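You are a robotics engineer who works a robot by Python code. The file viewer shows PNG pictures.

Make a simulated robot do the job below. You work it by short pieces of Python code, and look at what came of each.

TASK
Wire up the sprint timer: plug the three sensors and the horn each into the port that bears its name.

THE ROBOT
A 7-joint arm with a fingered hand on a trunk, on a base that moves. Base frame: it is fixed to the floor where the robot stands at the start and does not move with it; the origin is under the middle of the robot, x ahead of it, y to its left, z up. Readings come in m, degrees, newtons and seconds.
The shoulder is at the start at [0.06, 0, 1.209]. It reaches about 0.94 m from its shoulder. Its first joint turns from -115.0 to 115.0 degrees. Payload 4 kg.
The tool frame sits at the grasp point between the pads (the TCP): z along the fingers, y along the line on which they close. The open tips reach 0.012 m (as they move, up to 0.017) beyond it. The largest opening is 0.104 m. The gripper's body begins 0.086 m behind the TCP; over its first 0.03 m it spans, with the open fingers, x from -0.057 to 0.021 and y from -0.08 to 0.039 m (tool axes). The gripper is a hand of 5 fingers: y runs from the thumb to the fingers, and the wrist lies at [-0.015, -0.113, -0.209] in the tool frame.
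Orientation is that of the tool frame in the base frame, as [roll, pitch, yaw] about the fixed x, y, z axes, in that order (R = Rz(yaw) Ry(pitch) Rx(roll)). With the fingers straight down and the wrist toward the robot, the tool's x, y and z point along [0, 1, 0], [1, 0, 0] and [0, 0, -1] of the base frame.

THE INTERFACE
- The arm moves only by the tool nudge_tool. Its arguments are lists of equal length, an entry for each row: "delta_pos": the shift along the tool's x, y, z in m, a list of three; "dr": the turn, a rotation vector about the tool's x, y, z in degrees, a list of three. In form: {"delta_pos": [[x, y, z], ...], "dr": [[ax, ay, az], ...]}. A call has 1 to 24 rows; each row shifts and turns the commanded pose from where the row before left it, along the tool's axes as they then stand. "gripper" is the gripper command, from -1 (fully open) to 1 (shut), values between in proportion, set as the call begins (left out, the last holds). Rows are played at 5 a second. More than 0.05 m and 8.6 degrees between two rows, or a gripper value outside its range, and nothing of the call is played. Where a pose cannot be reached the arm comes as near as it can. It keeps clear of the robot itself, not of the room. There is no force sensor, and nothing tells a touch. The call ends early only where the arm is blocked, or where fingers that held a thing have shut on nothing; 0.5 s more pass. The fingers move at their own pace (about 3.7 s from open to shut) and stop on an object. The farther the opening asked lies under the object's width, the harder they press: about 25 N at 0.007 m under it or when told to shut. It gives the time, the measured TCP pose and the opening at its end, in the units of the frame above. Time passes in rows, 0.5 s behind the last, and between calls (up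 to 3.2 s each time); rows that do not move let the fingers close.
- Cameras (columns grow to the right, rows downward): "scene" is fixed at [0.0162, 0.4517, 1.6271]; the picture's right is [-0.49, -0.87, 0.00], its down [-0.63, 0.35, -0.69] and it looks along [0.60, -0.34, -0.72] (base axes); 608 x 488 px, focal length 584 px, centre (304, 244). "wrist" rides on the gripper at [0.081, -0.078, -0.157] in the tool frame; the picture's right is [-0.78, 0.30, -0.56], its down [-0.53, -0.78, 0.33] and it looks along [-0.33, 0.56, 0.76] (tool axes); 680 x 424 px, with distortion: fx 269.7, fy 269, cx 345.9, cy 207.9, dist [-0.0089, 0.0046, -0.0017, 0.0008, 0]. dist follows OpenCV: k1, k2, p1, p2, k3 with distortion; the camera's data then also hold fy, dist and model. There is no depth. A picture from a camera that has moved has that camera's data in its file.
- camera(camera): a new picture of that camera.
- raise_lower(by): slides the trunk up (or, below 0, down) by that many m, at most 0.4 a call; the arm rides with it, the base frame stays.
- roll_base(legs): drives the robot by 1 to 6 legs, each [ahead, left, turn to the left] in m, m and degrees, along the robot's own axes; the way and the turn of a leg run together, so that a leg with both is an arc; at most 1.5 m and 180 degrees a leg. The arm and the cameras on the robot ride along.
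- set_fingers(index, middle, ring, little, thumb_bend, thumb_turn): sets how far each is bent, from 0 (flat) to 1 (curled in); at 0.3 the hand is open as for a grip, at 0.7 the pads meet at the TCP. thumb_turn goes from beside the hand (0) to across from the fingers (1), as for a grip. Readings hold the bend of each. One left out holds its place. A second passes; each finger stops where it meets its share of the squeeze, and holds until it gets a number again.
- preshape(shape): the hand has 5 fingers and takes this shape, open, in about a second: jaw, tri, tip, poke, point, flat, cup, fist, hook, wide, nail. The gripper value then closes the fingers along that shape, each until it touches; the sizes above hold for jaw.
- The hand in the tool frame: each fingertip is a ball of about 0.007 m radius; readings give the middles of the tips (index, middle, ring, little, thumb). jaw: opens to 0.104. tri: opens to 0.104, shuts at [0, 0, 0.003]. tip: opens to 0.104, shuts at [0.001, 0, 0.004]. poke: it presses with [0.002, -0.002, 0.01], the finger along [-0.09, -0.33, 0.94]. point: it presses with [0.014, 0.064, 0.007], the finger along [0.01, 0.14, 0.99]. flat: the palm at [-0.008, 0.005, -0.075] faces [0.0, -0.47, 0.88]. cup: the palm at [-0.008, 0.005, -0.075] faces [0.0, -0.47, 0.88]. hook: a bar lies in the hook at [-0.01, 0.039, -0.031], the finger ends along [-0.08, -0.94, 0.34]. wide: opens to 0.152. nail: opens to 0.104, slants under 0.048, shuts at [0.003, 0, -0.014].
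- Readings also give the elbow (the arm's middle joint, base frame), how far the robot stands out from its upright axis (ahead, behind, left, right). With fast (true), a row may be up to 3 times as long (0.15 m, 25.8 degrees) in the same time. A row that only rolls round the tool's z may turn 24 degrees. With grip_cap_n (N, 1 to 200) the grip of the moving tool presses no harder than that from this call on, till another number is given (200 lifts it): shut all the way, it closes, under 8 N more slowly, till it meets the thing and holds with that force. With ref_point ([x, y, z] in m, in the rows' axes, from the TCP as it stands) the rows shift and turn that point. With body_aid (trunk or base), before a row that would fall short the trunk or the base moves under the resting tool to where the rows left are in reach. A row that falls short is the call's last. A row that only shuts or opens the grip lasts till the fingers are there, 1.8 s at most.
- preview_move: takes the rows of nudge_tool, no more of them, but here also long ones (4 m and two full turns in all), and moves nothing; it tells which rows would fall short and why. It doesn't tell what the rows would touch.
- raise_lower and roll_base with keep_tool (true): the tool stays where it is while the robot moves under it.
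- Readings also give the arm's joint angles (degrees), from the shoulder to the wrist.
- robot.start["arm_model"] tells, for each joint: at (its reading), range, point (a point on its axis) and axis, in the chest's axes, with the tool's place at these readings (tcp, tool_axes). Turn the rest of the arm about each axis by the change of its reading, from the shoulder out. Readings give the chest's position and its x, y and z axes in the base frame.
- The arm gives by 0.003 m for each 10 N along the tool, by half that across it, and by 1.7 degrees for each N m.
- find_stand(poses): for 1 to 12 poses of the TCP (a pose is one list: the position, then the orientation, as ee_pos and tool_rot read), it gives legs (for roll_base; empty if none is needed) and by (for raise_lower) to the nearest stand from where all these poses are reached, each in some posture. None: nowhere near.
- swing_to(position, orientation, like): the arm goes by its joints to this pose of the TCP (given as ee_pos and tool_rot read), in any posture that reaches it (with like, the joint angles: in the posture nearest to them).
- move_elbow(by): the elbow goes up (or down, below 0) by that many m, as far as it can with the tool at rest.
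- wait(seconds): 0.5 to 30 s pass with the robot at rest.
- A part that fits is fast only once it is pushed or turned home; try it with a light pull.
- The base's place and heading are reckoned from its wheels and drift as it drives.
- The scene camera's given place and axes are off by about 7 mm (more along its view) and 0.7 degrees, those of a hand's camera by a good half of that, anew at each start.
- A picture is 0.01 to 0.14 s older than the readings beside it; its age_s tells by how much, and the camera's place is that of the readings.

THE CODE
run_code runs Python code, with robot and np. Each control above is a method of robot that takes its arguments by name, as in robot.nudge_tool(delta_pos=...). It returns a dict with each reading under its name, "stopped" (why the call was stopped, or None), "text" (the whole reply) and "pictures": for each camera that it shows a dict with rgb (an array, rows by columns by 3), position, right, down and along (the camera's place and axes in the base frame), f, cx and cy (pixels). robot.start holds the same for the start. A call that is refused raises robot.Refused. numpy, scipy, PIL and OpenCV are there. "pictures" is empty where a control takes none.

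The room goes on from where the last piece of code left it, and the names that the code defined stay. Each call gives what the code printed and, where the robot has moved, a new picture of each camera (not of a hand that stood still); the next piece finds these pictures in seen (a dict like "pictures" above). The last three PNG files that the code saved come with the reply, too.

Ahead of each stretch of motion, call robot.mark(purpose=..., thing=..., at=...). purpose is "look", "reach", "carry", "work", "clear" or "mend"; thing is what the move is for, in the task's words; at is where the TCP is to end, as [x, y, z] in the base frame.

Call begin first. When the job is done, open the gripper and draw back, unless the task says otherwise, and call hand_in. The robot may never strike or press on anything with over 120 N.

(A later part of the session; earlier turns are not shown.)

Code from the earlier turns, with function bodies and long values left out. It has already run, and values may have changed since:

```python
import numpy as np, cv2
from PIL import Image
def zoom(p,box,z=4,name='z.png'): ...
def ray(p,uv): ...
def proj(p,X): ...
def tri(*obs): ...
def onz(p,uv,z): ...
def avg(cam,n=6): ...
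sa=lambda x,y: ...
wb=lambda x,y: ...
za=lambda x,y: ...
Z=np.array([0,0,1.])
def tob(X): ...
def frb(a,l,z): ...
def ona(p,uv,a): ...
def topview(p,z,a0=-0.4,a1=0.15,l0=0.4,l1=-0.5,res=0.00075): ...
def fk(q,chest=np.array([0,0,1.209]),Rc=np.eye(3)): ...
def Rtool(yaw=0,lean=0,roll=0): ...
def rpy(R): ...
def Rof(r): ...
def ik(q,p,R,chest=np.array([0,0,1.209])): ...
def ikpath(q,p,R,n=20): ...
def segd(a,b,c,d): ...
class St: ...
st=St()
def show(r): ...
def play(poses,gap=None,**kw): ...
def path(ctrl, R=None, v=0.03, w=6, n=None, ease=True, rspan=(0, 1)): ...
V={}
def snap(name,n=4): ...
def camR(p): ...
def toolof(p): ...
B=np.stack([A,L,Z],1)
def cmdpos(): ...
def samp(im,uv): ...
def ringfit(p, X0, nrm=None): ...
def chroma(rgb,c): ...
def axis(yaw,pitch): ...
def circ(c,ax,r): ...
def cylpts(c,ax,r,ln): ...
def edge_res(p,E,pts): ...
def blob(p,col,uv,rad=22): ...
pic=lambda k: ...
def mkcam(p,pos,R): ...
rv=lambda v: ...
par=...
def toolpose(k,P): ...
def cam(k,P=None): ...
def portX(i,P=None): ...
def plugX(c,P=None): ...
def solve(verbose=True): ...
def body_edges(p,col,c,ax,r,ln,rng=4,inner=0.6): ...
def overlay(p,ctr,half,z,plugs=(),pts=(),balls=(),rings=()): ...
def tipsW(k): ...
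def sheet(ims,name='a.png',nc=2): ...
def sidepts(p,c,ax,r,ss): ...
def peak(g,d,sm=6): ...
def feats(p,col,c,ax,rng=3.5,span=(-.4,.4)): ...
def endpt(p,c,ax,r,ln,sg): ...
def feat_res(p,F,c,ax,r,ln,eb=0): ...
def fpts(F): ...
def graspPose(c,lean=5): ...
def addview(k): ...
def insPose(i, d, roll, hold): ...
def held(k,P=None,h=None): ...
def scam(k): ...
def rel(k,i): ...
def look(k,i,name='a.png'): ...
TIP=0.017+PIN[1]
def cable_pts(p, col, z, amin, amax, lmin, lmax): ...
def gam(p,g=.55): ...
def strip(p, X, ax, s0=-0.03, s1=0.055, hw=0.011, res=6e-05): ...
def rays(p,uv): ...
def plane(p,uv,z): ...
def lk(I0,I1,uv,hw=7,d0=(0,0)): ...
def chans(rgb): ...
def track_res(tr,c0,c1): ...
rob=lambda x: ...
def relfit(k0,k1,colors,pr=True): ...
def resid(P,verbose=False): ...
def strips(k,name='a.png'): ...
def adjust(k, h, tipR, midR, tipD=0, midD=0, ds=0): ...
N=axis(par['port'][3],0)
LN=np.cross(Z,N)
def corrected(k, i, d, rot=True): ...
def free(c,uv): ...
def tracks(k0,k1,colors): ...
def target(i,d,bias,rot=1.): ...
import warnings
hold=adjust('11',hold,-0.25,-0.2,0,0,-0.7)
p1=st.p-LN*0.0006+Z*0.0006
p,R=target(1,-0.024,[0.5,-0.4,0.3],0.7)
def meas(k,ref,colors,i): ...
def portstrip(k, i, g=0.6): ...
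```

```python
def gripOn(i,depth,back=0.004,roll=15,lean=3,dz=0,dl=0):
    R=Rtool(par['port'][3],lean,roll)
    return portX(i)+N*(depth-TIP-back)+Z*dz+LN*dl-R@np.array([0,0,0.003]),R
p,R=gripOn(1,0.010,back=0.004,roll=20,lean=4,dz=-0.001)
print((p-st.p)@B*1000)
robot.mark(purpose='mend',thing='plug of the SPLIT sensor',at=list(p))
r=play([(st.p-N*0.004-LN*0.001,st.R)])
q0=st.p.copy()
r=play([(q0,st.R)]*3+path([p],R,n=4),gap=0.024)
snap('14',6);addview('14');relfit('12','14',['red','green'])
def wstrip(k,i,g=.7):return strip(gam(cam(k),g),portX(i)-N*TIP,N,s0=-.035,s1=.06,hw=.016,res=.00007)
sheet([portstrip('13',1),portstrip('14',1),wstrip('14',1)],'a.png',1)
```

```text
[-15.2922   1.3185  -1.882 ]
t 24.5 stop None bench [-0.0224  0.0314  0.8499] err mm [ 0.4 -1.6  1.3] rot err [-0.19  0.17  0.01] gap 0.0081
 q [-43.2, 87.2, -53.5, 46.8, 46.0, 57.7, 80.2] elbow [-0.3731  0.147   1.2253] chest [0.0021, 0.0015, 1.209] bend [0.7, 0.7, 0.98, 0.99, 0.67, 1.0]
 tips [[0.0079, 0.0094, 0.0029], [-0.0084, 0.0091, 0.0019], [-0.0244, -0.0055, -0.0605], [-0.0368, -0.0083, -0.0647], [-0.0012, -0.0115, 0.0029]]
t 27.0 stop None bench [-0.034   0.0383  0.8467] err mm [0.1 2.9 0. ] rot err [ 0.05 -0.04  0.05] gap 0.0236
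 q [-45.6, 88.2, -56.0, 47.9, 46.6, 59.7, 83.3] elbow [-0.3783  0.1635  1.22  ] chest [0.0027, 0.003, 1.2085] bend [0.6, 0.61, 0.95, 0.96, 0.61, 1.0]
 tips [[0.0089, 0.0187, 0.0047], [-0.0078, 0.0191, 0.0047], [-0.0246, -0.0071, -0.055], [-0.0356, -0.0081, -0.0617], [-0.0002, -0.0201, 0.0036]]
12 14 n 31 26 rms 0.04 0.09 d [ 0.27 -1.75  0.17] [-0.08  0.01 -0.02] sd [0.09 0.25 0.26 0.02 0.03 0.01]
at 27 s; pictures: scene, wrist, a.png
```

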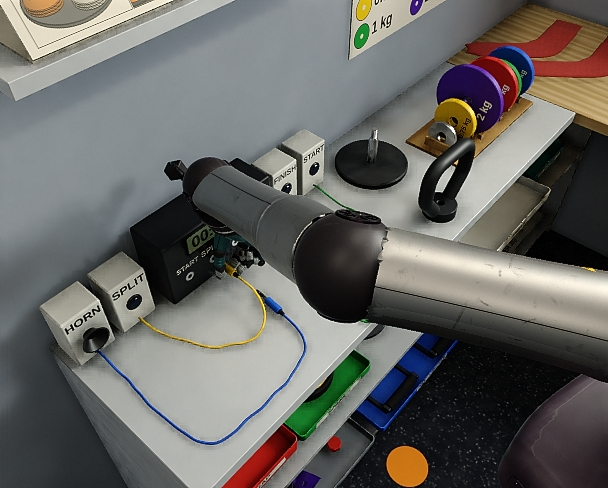

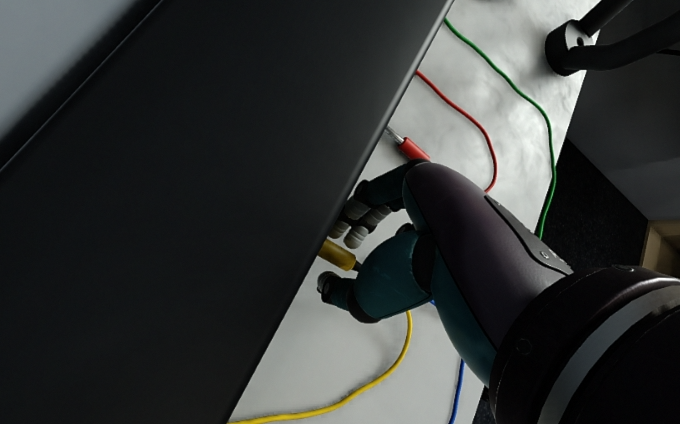

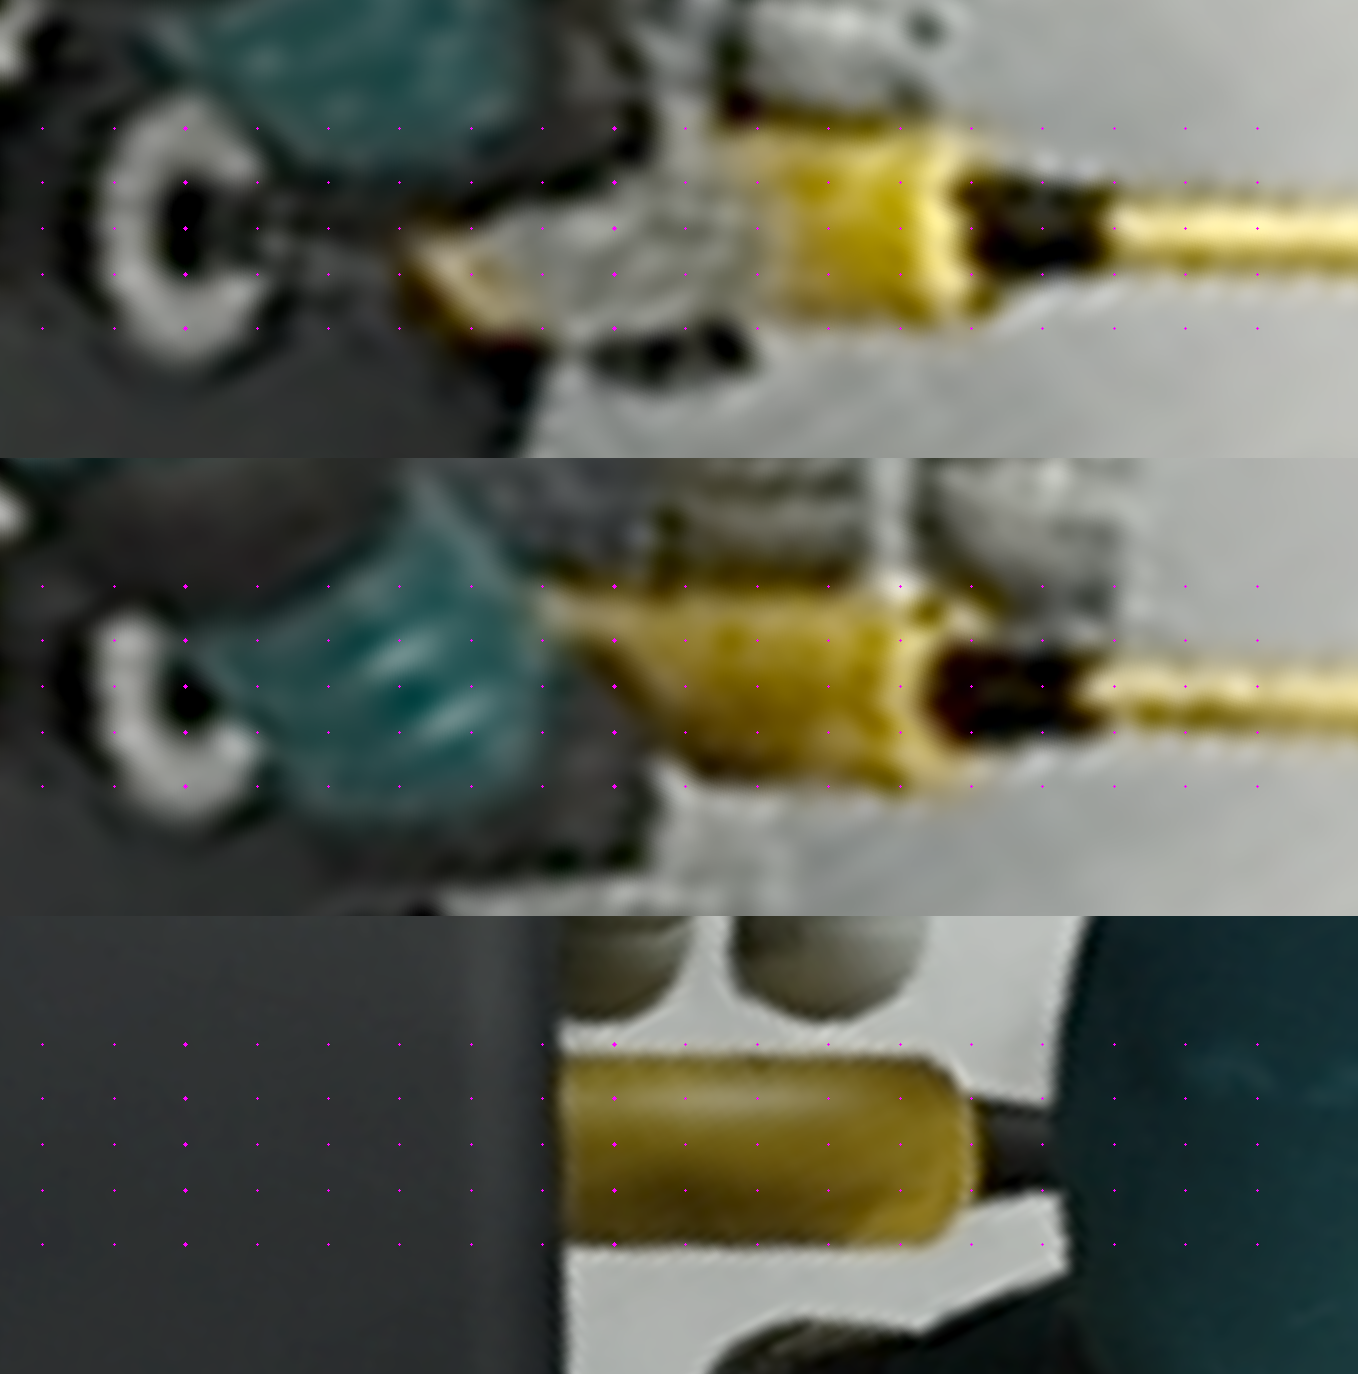

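```python
p1=st.p-N*0.005-LN*0.0009
r=play([(st.p-N*0.003-LN*0.0009,st.R),(p1,st.R)],gap=0.019)
r=play([(st.p,st.R)],gap=0)
def load(r):
    c=np.array(r['chest axes'])[2];return ((c-[.002,.0019,1])@B*1e4).round(1)[:2]
print('load',load(r))
snap('15',4);addview('15');relfit('14','15',['red','green'])
robot.mark(purpose='work',thing='plug of the SPLIT sensor into the SPLIT port',at=list(p1+N*0.022))
r=play([(p1+N*d+Z*0.0007,st.R) for d in(0.0015,0.0035,0.006,0.008)]);print('load',load(r))
snap('16',6);addview('16');relfit('14','16',['red','green'])
for k in('14','15','16'):print(k,((toolpose(k,par)[0]-V[k]['p'])@B*1000).round(2))
sheet([portstrip('15',1),portstrip('16',1)],'a.png',1);sheet([wstrip('15',1),wstrip('16',1)],'b.png',1)
```

```text
t 28.0 stop None bench [-0.0383  0.0357  0.8472] err mm [0.8 1.2 0.5] rot err [ 0.05 -0.14  0.05] gap 0.0176
 q [-46.2, 87.6, -55.7, 49.8, 46.7, 58.9, 82.5] elbow [-0.3802  0.1649  1.2212] chest [0.0027, 0.0031, 1.2085] bend [0.65, 0.65, 0.97, 0.98, 0.64, 1.0]
 tips [[0.0095, 0.0142, 0.003], [-0.0089, 0.0147, 0.0031], [-0.0261, -0.0072, -0.0581], [-0.0374, -0.0084, -0.0636], [0.0015, -0.0118, 0.0012]]
t 29.5 stop None bench [-0.0387  0.0355  0.847 ] err mm [0.4 1.1 0.3] rot err [ 0.05 -0.04  0.05] gap 0.0079
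 q [-46.2, 87.6, -55.7, 49.9, 46.7, 58.9, 82.5] elbow [-0.3802  0.1649  1.2212] chest [0.0027, 0.0029, 1.2085] bend [0.66, 0.67, 0.99, 1.0, 0.67, 1.0]
 tips [[0.0089, 0.0108, 0.0046], [-0.0099, 0.0108, 0.0045], [-0.0243, -0.0084, -0.0618], [-0.0356, -0.0081, -0.0671], [0.0004, -0.0111, 0.0021]]
load [-0.9  0.3]
14 15 n 30 29 rms 0.03 0.06 d [-0.11 -0.26 -0.02] [-0.07  0.03 -0.01] sd [0.17 0.23 0.2  0.02 0.04 0.02]
t 30.8 stop None bench [-0.0331  0.0359  0.8467] err mm [-2.1  1.4 -0.7] rot err [ 0.06  0.16 -0.05] gap 0.0072
 q [-44.9, 88.3, -55.9, 46.9, 46.3, 60.3, 83.5] elbow [-0.374   0.1573  1.2196] chest [0.0024, 0.0029, 1.2085] bend [0.67, 0.67, 1.0, 1.0, 0.66, 1.0]
 tips [[0.008, 0.011, 0.0042], [-0.0066, 0.0113, 0.0044], [-0.0252, -0.0043, -0.0657], [-0.0369, -0.0052, -0.0714], [0.0004, -0.0111, 0.0021]]
load [-3.8  1.4]
14 16 n 29 27 rms 0.04 0.06 d [ 0.53 -0.99  0.67] [-0.06  0.    0.07] sd [0.32 0.28 0.29 0.03 0.03 0.05]
14 [0.38 1.14 0.18]
15 [0.28 0.8  0.3 ]
16 [-1.54  0.37 -0.01]
at 31 s; pictures: scene, wrist, a.png, b.png
```

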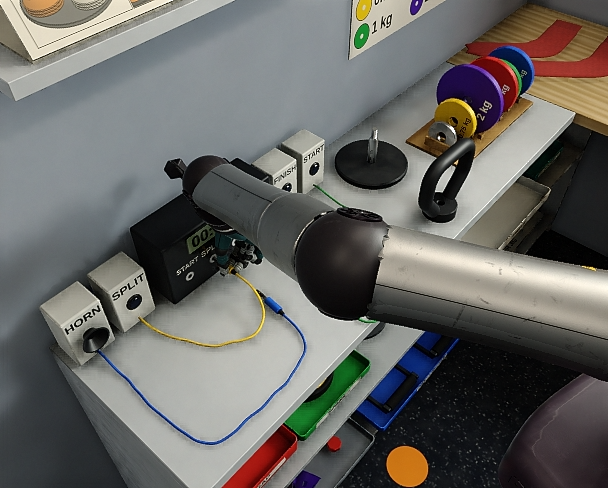

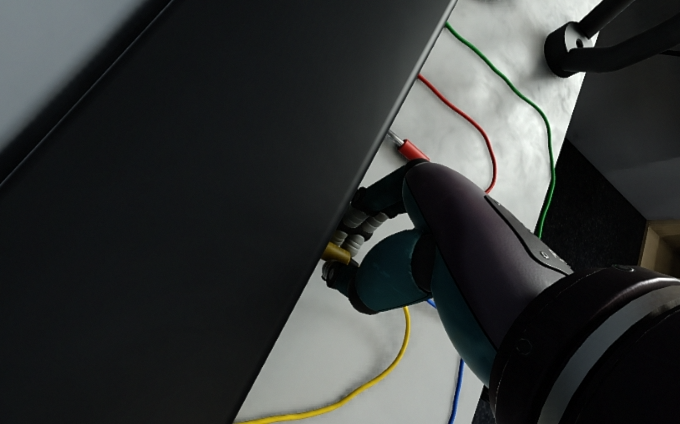

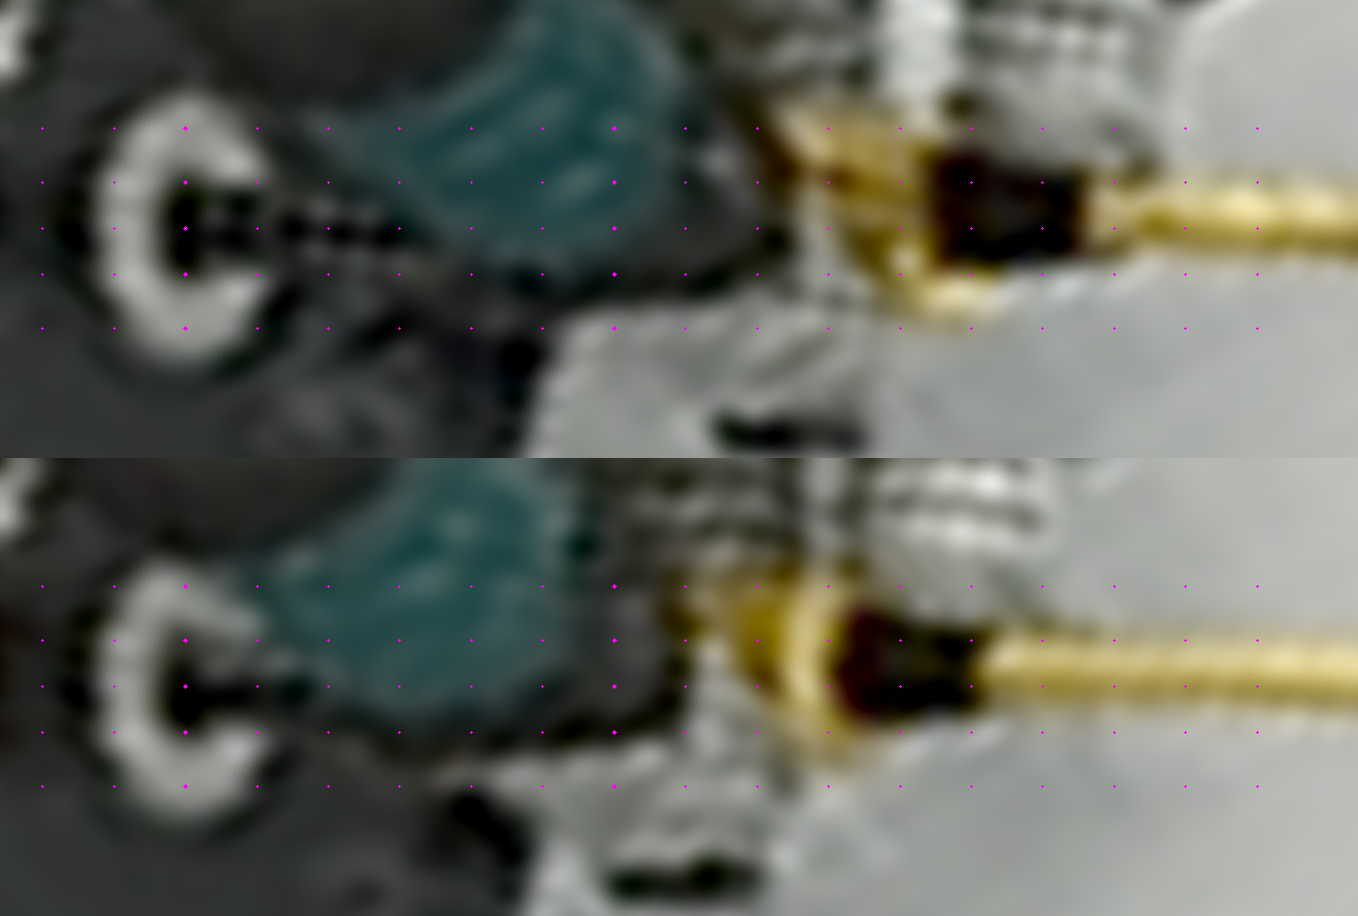

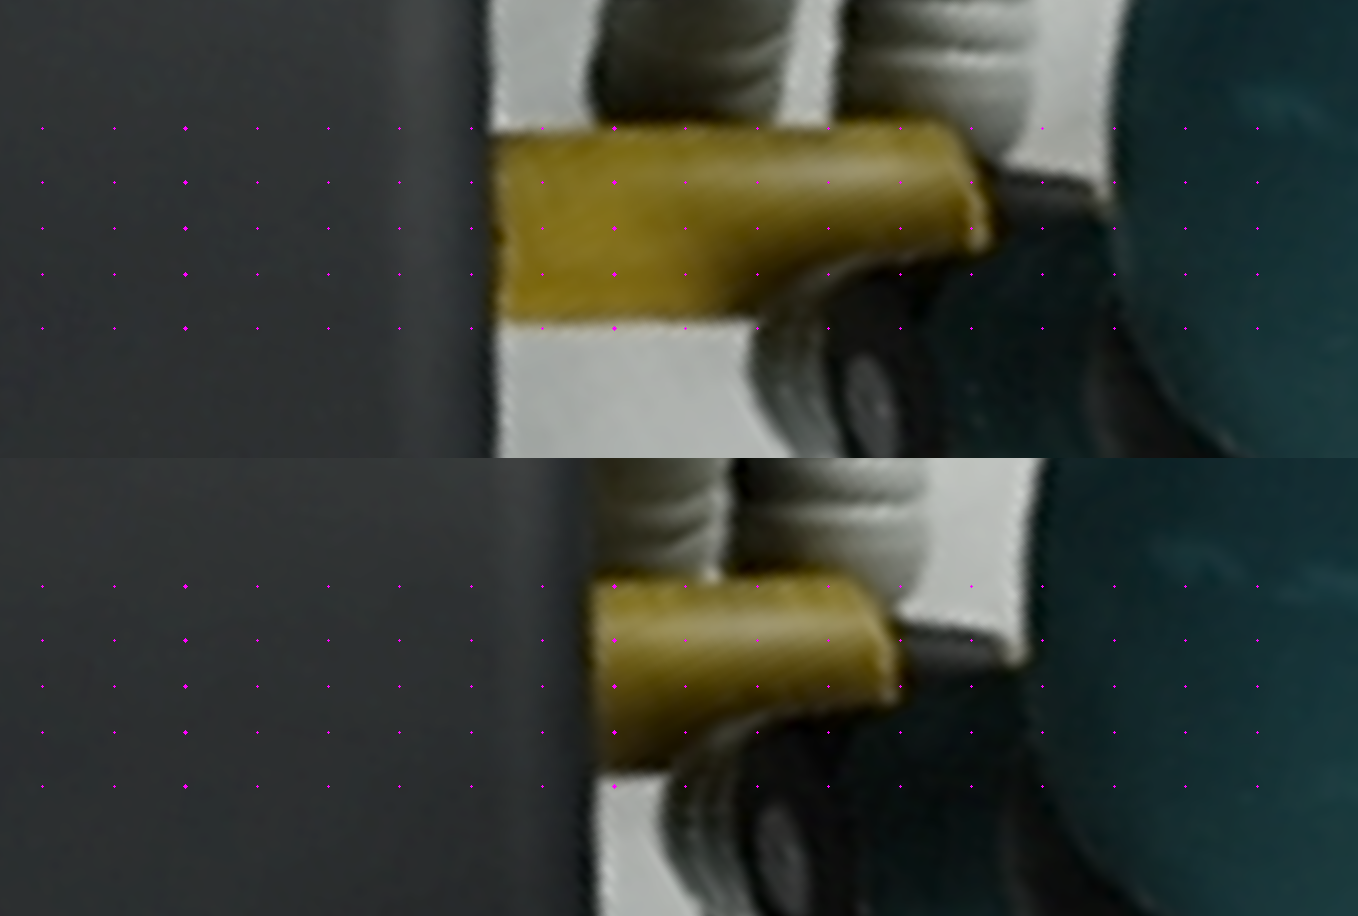

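```python
p1=st.p+LN*0.0006
r=play([(p1+N*d,st.R) for d in(0.003,0.0065,0.010,0.013,0.0155,0.017)]);print('load',load(r))
snap('17',6);addview('17');relfit('16','17',['red','green'])
for k in('16','17'):print(k,((toolpose(k,par)[0]-V[k]['p'])@B*1000).round(2),(toolpose(k,par)[0]-portX(1))@B*1000)
sheet([portstrip('17',1),wstrip('17',1)],'a.png',1)
```

```text
t 32.5 stop None bench [-0.0169  0.0361  0.8475] err mm [-2.8  0.9  0.1] rot err [-0.04  0.36 -0.15] gap 0.0076
 q [-41.9, 90.3, -56.5, 39.5, 45.3, 63.6, 86.4] elbow [-0.3647  0.1404  1.2045] chest [0.0012, 0.0015, 1.2088] bend [0.68, 0.68, 1.0, 1.0, 0.66, 1.0]
 tips [[0.0072, 0.0102, 0.0028], [-0.0146, 0.0103, 0.0023], [-0.0252, -0.0043, -0.0657], [-0.0369, -0.0052, -0.0714], [-0.0048, -0.0124, 0.0017]]
load [-10.8  -0.3]
16 17 n 23 26 rms 0.03 0.06 d [-0.28 -0.62 -0.43] [-0.03  0.07  0.08] sd [0.28 0.24 0.19 0.02 0.05 0.03]
16 [-1.54  0.37 -0.01] [-39.7427  -1.6991   2.4989]
17 [-3.08  0.32 -0.32] [-24.2854  -1.0843   2.1922]
at 33 s; pictures: scene, wrist, a.png
```

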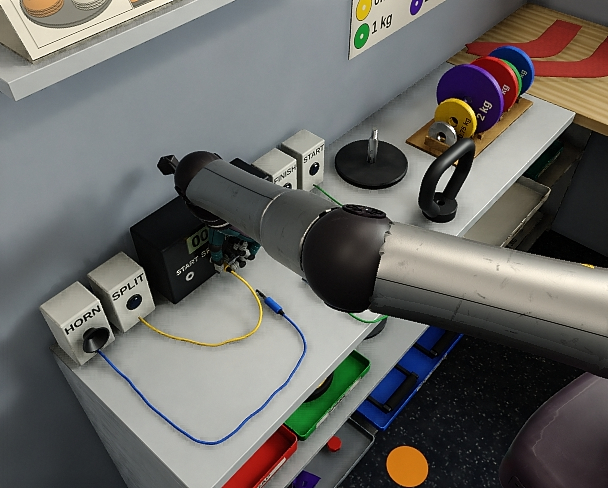

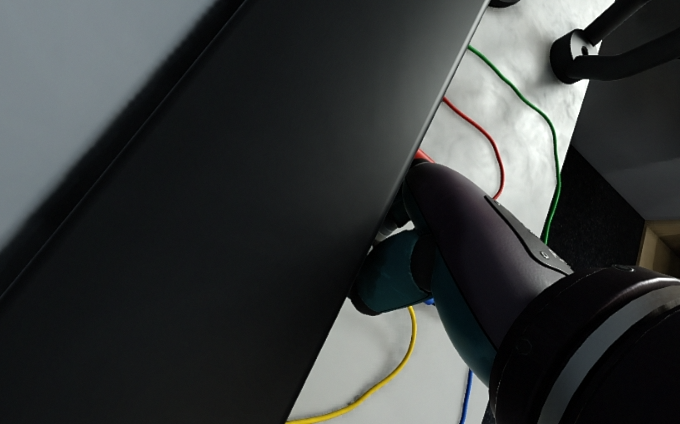

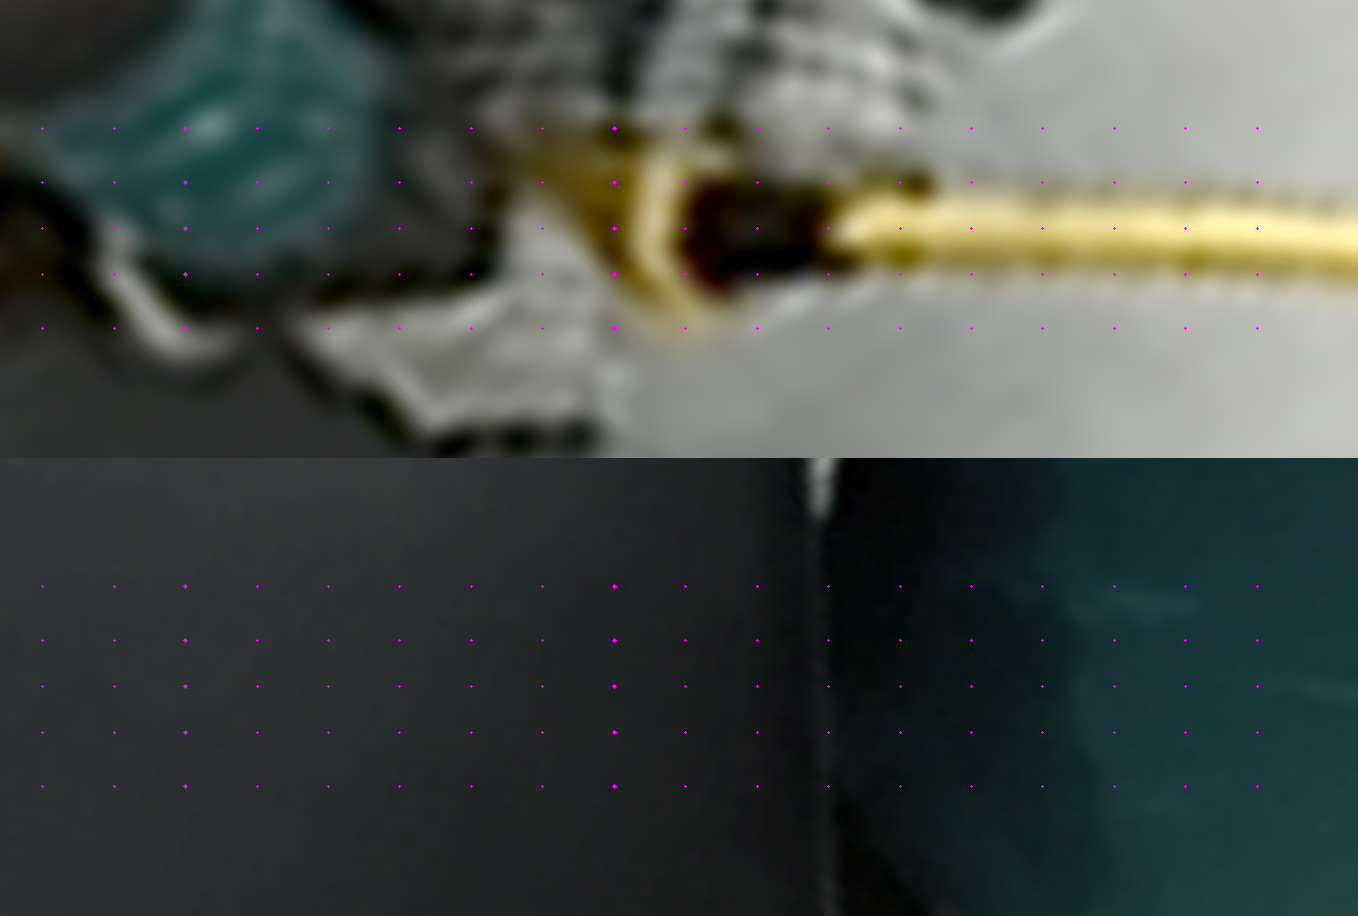

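```python
p1=st.p.copy()
r=play([(p1+N*d,st.R) for d in(0.002,0.004,0.0055)]);print('load',load(r))
snap('18',6);addview('18');relfit('17','18',['red','green'])
for k in('17','18'):print(k,((toolpose(k,par)[0]-V[k]['p'])@B*1000).round(2),(toolpose(k,par)[0]-portX(1))@B*1000)
sheet([portstrip('17',1),portstrip('18',1)],'a.png',1)
```

```text
t 33.8 stop None bench [-0.0135  0.034   0.8482] err mm [-4.9 -1.2  0.8] rot err [-0.13  0.66 -0.16] gap 0.0074
 q [-41.0, 90.9, -56.6, 37.3, 45.0, 64.6, 87.1] elbow [-0.3668  0.1362  1.1995] chest [0.0003, 0.0006, 1.2091] bend [0.67, 0.67, 1.0, 1.0, 0.66, 1.0]
 tips [[0.0078, 0.0108, 0.0045], [-0.0119, 0.0111, 0.0042], [-0.0252, -0.0043, -0.0657], [-0.0369, -0.0052, -0.0714], [-0.0048, -0.0107, 0.002]]
load [-18.4  -0.8]
17 18 n 23 28 rms 0.03 0.07 d [-0.55  1.68 -0.63] [ 0.11 -0.09  0.07] sd [0.29 0.27 0.23 0.02 0.04 0.03]
17 [-3.08  0.32 -0.32] [-24.2854  -1.0843   2.1922]
18 [-5.46  0.52  0.18] [-21.1608  -0.8656   2.6917]
at 34 s; pictures: scene, wrist, a.png
```

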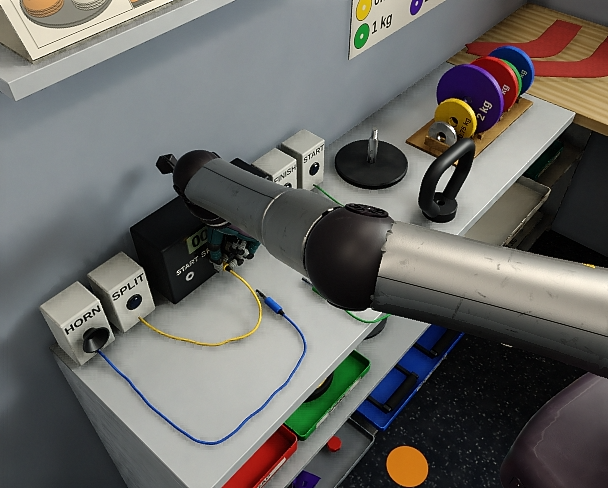

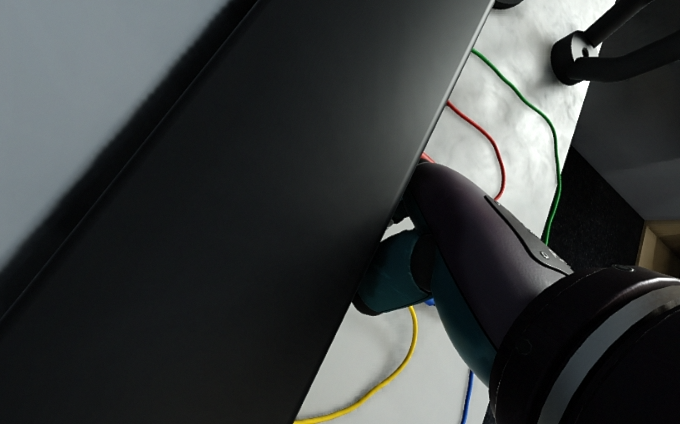

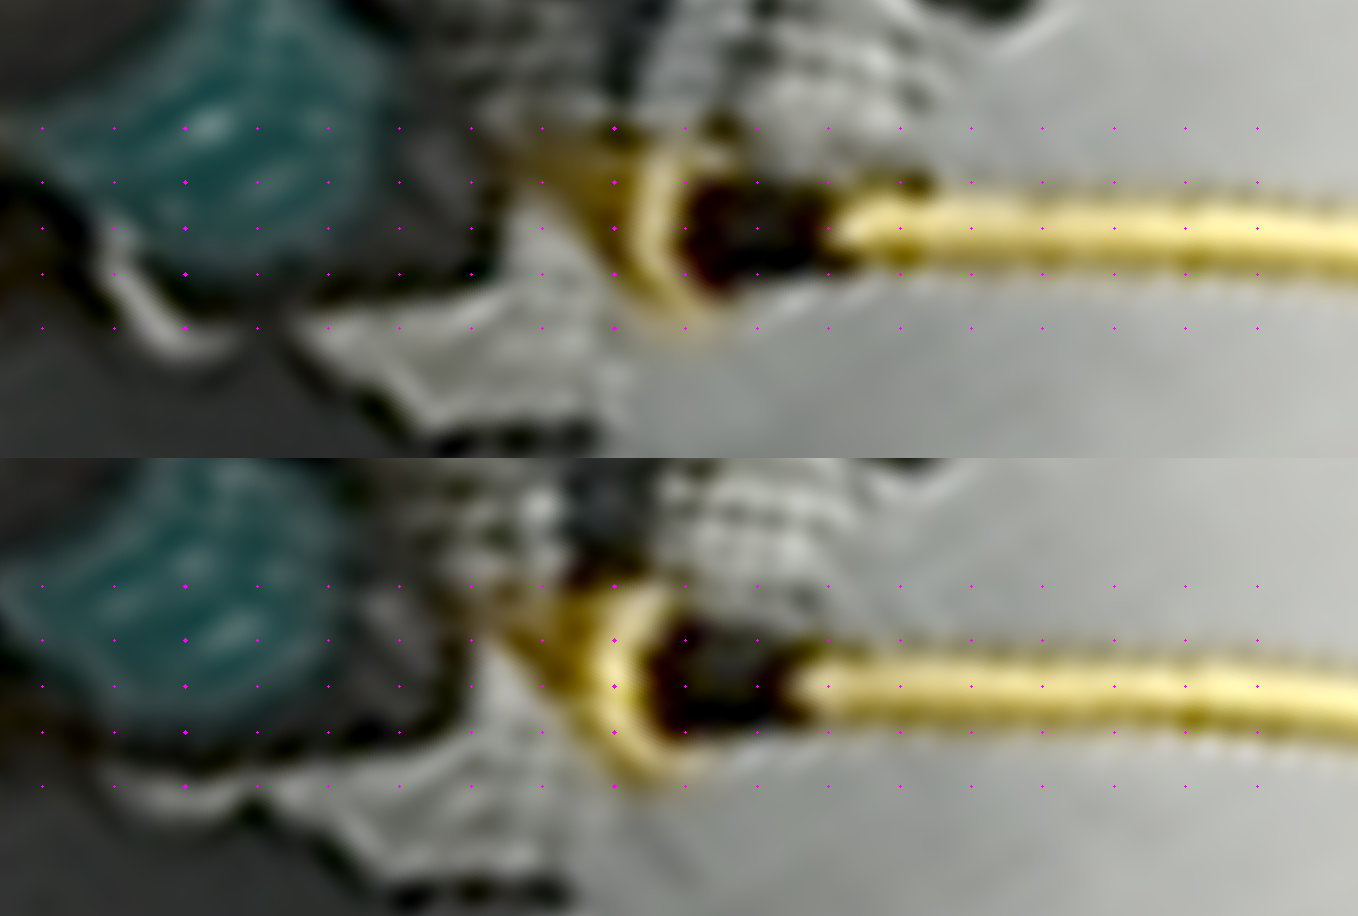

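```python
p1=st.p.copy()
robot.mark(purpose='work',thing='light pull on the SPLIT plug',at=list(p1-N*0.009))
r=play([(p1-N*d,st.R) for d in(0.004,0.007,0.009)]);print('load',load(r))
snap('19',6);addview('19');relfit('17','19',['red','green'])
for k in('18','19'):print(k,((toolpose(k,par)[0]-V[k]['p'])@B*1000).round(2),(toolpose(k,par)[0]-portX(1))@B*1000)
sheet([portstrip('18',1),portstrip('19',1)],'a.png',1)
```

```text
t 34.8 stop None bench [-0.0167  0.0345  0.8474] err mm [ 0.8 -0.7  0. ] rot err [ 0.05 -0.04 -0.05] gap 0.0073
 q [-42.5, 89.8, -56.1, 41.0, 45.3, 62.4, 85.9] elbow [-0.3648  0.1449  1.208 ] chest [0.0027, 0.0028, 1.2087] bend [0.67, 0.67, 1.0, 1.0, 0.66, 1.0]
 tips [[0.0089, 0.0113, 0.004], [-0.0119, 0.0111, 0.0042], [-0.0252, -0.0043, -0.0657], [-0.0369, -0.0052, -0.0714], [-0.0029, -0.011, 0.0013]]
load [ 1.9 -0.7]
17 19 n 24 30 rms 0.03 0.07 d [ 0.41  1.09 -0.07] [-0.07  0.    0.1 ] sd [0.11 0.28 0.28 0.02 0.04 0.01]
18 [-5.46  0.52  0.18] [-21.1608  -0.8656   2.6917]
19 [ 1.25  0.39 -0.06] [-23.4521  -1.0238   2.4502]
at 35 s; pictures: scene, wrist, a.png
```

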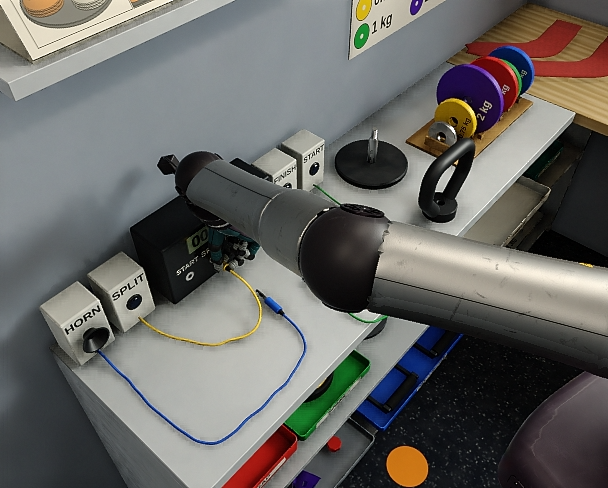

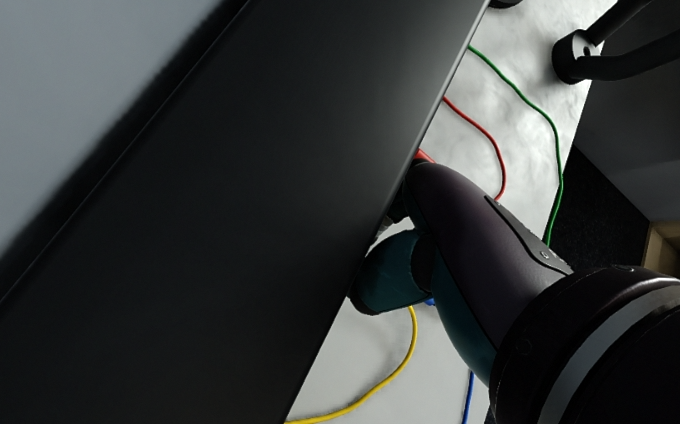

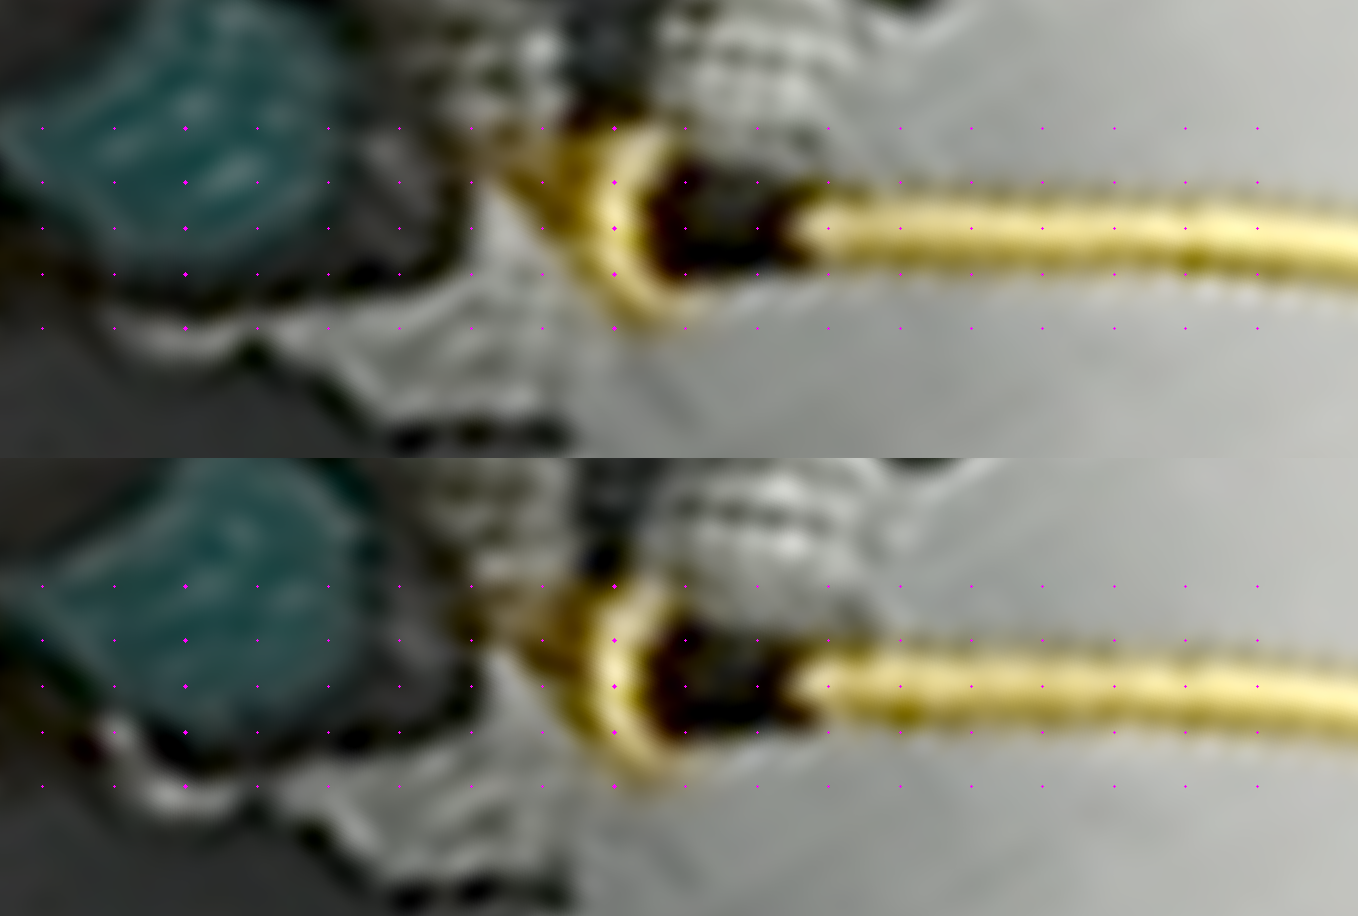

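```python
r=play([(st.p-N*0.003,st.R)]);print('load',load(r))
snap('20',6);addview('20');relfit('17','20',['red','green'])
for k in('19','20'):print(k,((toolpose(k,par)[0]-V[k]['p'])@B*1000).round(2),(toolpose(k,par)[0]-portX(1))@B*1000)
sheet([portstrip('19',1),portstrip('20',1)],'a.png',1)
Image.fromarray(topview(scam('20'),0.805,a0=-0.32,a1=0.08,l0=0.32,l1=-0.32,res=0.0005)).save('b.png')
```

```text
t 35.3 stop None bench [-0.0174  0.035   0.8475] err mm [ 3.2 -0.1  0.1] rot err [ 0.05 -0.24 -0.05] gap 0.0073
 q [-42.8, 89.6, -56.0, 41.7, 45.3, 62.0, 85.6] elbow [-0.3686  0.1441  1.2158] chest [0.0029, 0.0029, 1.2087] bend [0.67, 0.68, 1.0, 1.0, 0.66, 1.0]
 tips [[0.0089, 0.0113, 0.004], [-0.0119, 0.0111, 0.0042], [-0.0252, -0.0043, -0.0657], [-0.0369, -0.0052, -0.0714], [-0.0022, -0.0109, 0.0016]]
load [ 5.  -0.8]
17 20 n 24 33 rms 0.03 0.05 d [0.25 1.19 0.24] [-0.07  0.    0.16] sd [0.25 0.22 0.19 0.02 0.05 0.02]
19 [ 1.25  0.39 -0.06] [-23.4521  -1.0238   2.4502]
20 [3.45 1.06 0.35] [-24.259   -0.3652   2.8647]
at 35 s; pictures: scene, wrist, a.png, b.png
```

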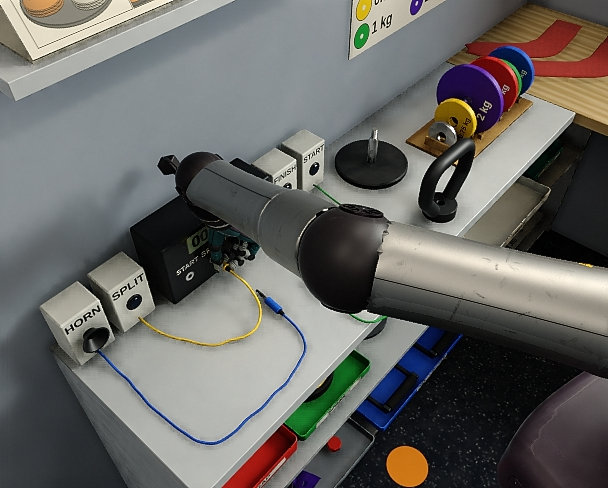

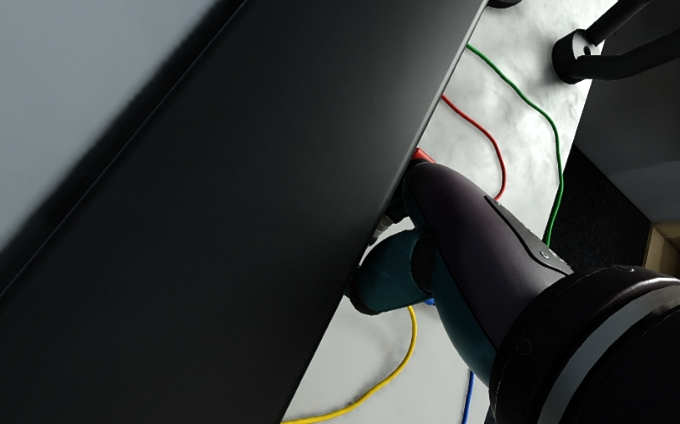

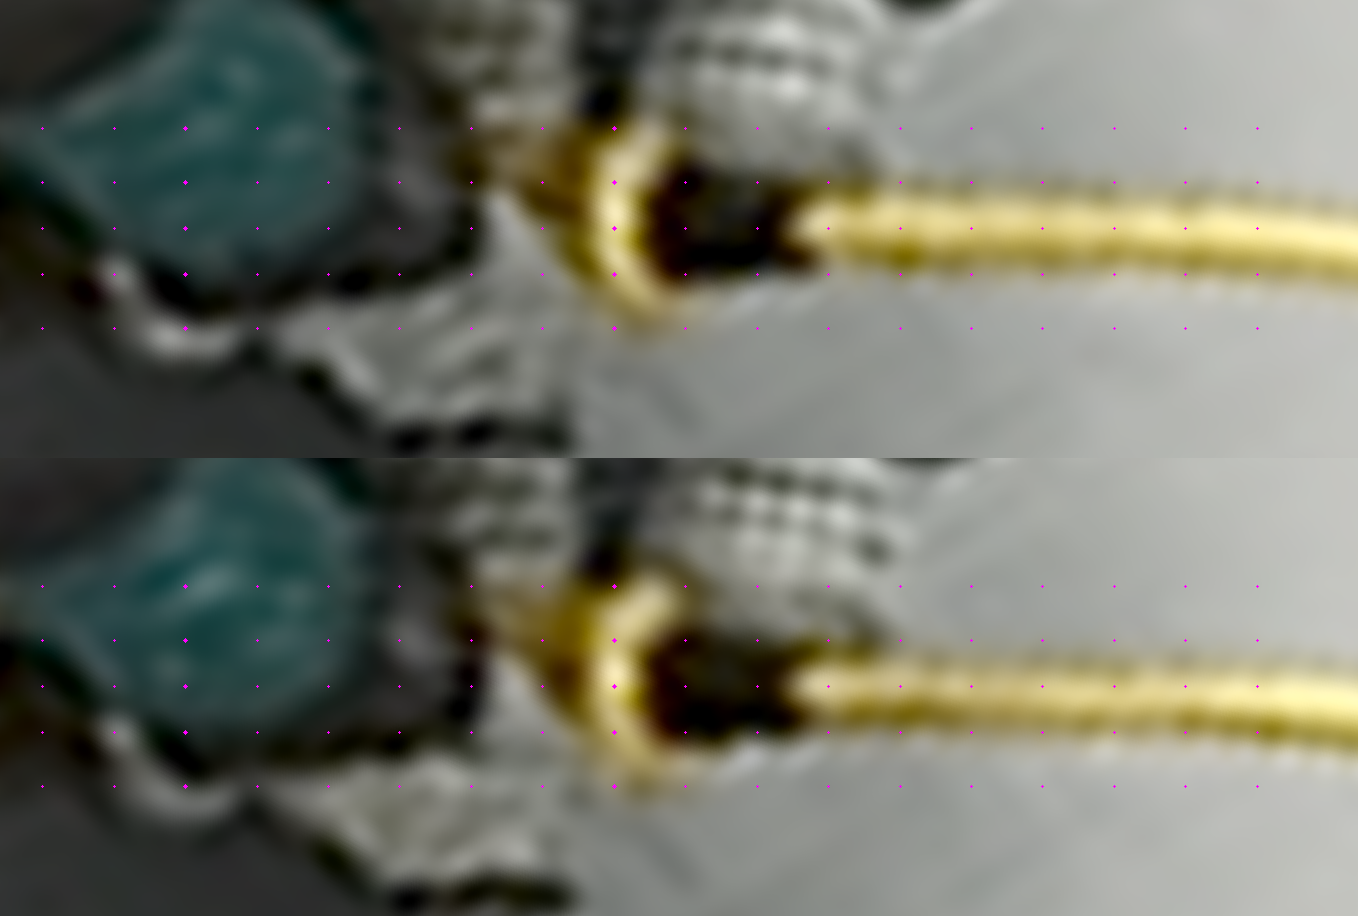

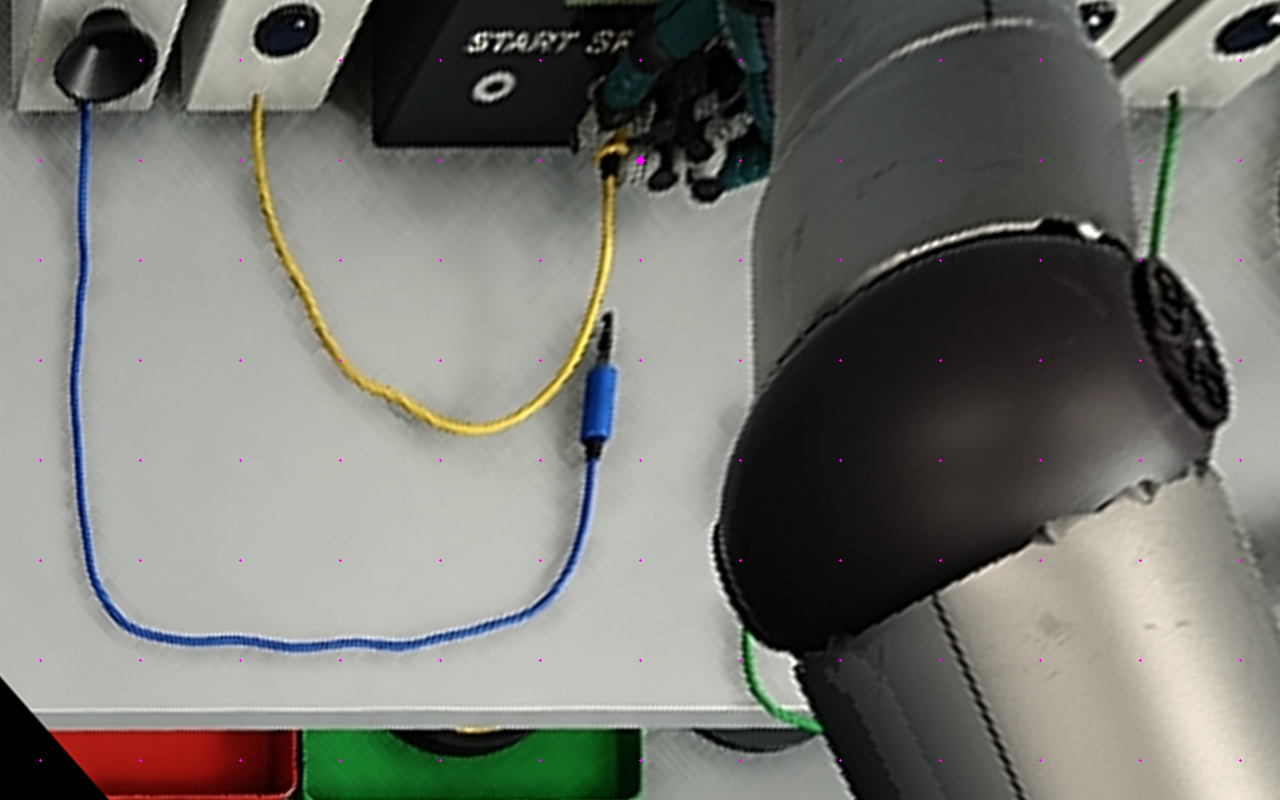

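```python
def graspPose(c,lean=5,back=0.0055):
    X,ax=plugX(c);R=Rtool(par[c][2],lean,0);g=X-ax*back-R@np.array([0,0,0.004]);g[2]=0.8105
    return g,R
g,Rg=graspPose('red')
up=-st.R[:,2]
robot.mark(purpose='clear',thing='plug of the SPLIT sensor',at=list(st.p+up*0.02))
r=play([(st.p,st.R)],gap=0.028)
robot.mark(purpose='reach',thing='plug of the FINISH sensor',at=list(g))
r=play(path([st.p+up*0.055-N*0.01,g+Z*0.10,g+Z*0.02],Rg,n=11,rspan=(0.15,0.9)),gap=0.032)
snap('21');addview('21')
sheet([portstrip('21',1,.8)],'b.png',1)
X,ax=plugX('red');sheet([overlay(gam(cam('21'),.8),(320,250),75,6,[(X,ax)],balls=tipsW('21'))],nc=1)
```

```text
t 37.0 stop None bench [-0.0193  0.0351  0.8461] err mm [ 1.3 -0.1 -1.3] rot err [0.06 0.06 0.15] gap 0.0297
 q [-42.9, 89.6, -56.0, 42.0, 45.3, 62.0, 85.6] elbow [-0.3674  0.1459  1.2091] chest [0.0022, 0.0027, 1.2087] bend [0.59, 0.6, 0.96, 0.96, 0.58, 1.0]
 tips [[0.0088, 0.0218, 0.0029], [-0.0092, 0.0212, 0.0039], [-0.0251, -0.0075, -0.0557], [-0.036, -0.0082, -0.0623], [0.0004, -0.0213, 0.003]]
t 39.8 stop None bench [-0.0742 -0.094   0.8306] err mm [0.3 1.  0.1] rot err [ 0.1  -0.01 -0.02] gap 0.0333
 q [-48.1, 94.2, -64.2, 58.3, 39.0, 51.6, 87.9] elbow [-0.3817  0.176   1.1831] chest [0.0013, 0.0028, 1.2082] bend [0.58, 0.58, 0.95, 0.96, 0.57, 1.0]
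 tips [[0.0091, 0.0228, 0.0039], [-0.0087, 0.0237, 0.004], [-0.0251, -0.0075, -0.0557], [-0.036, -0.0082, -0.0623], [-0.0006, -0.024, 0.0028]]
at 40 s; pictures: scene, wrist, b.png, a.png
```

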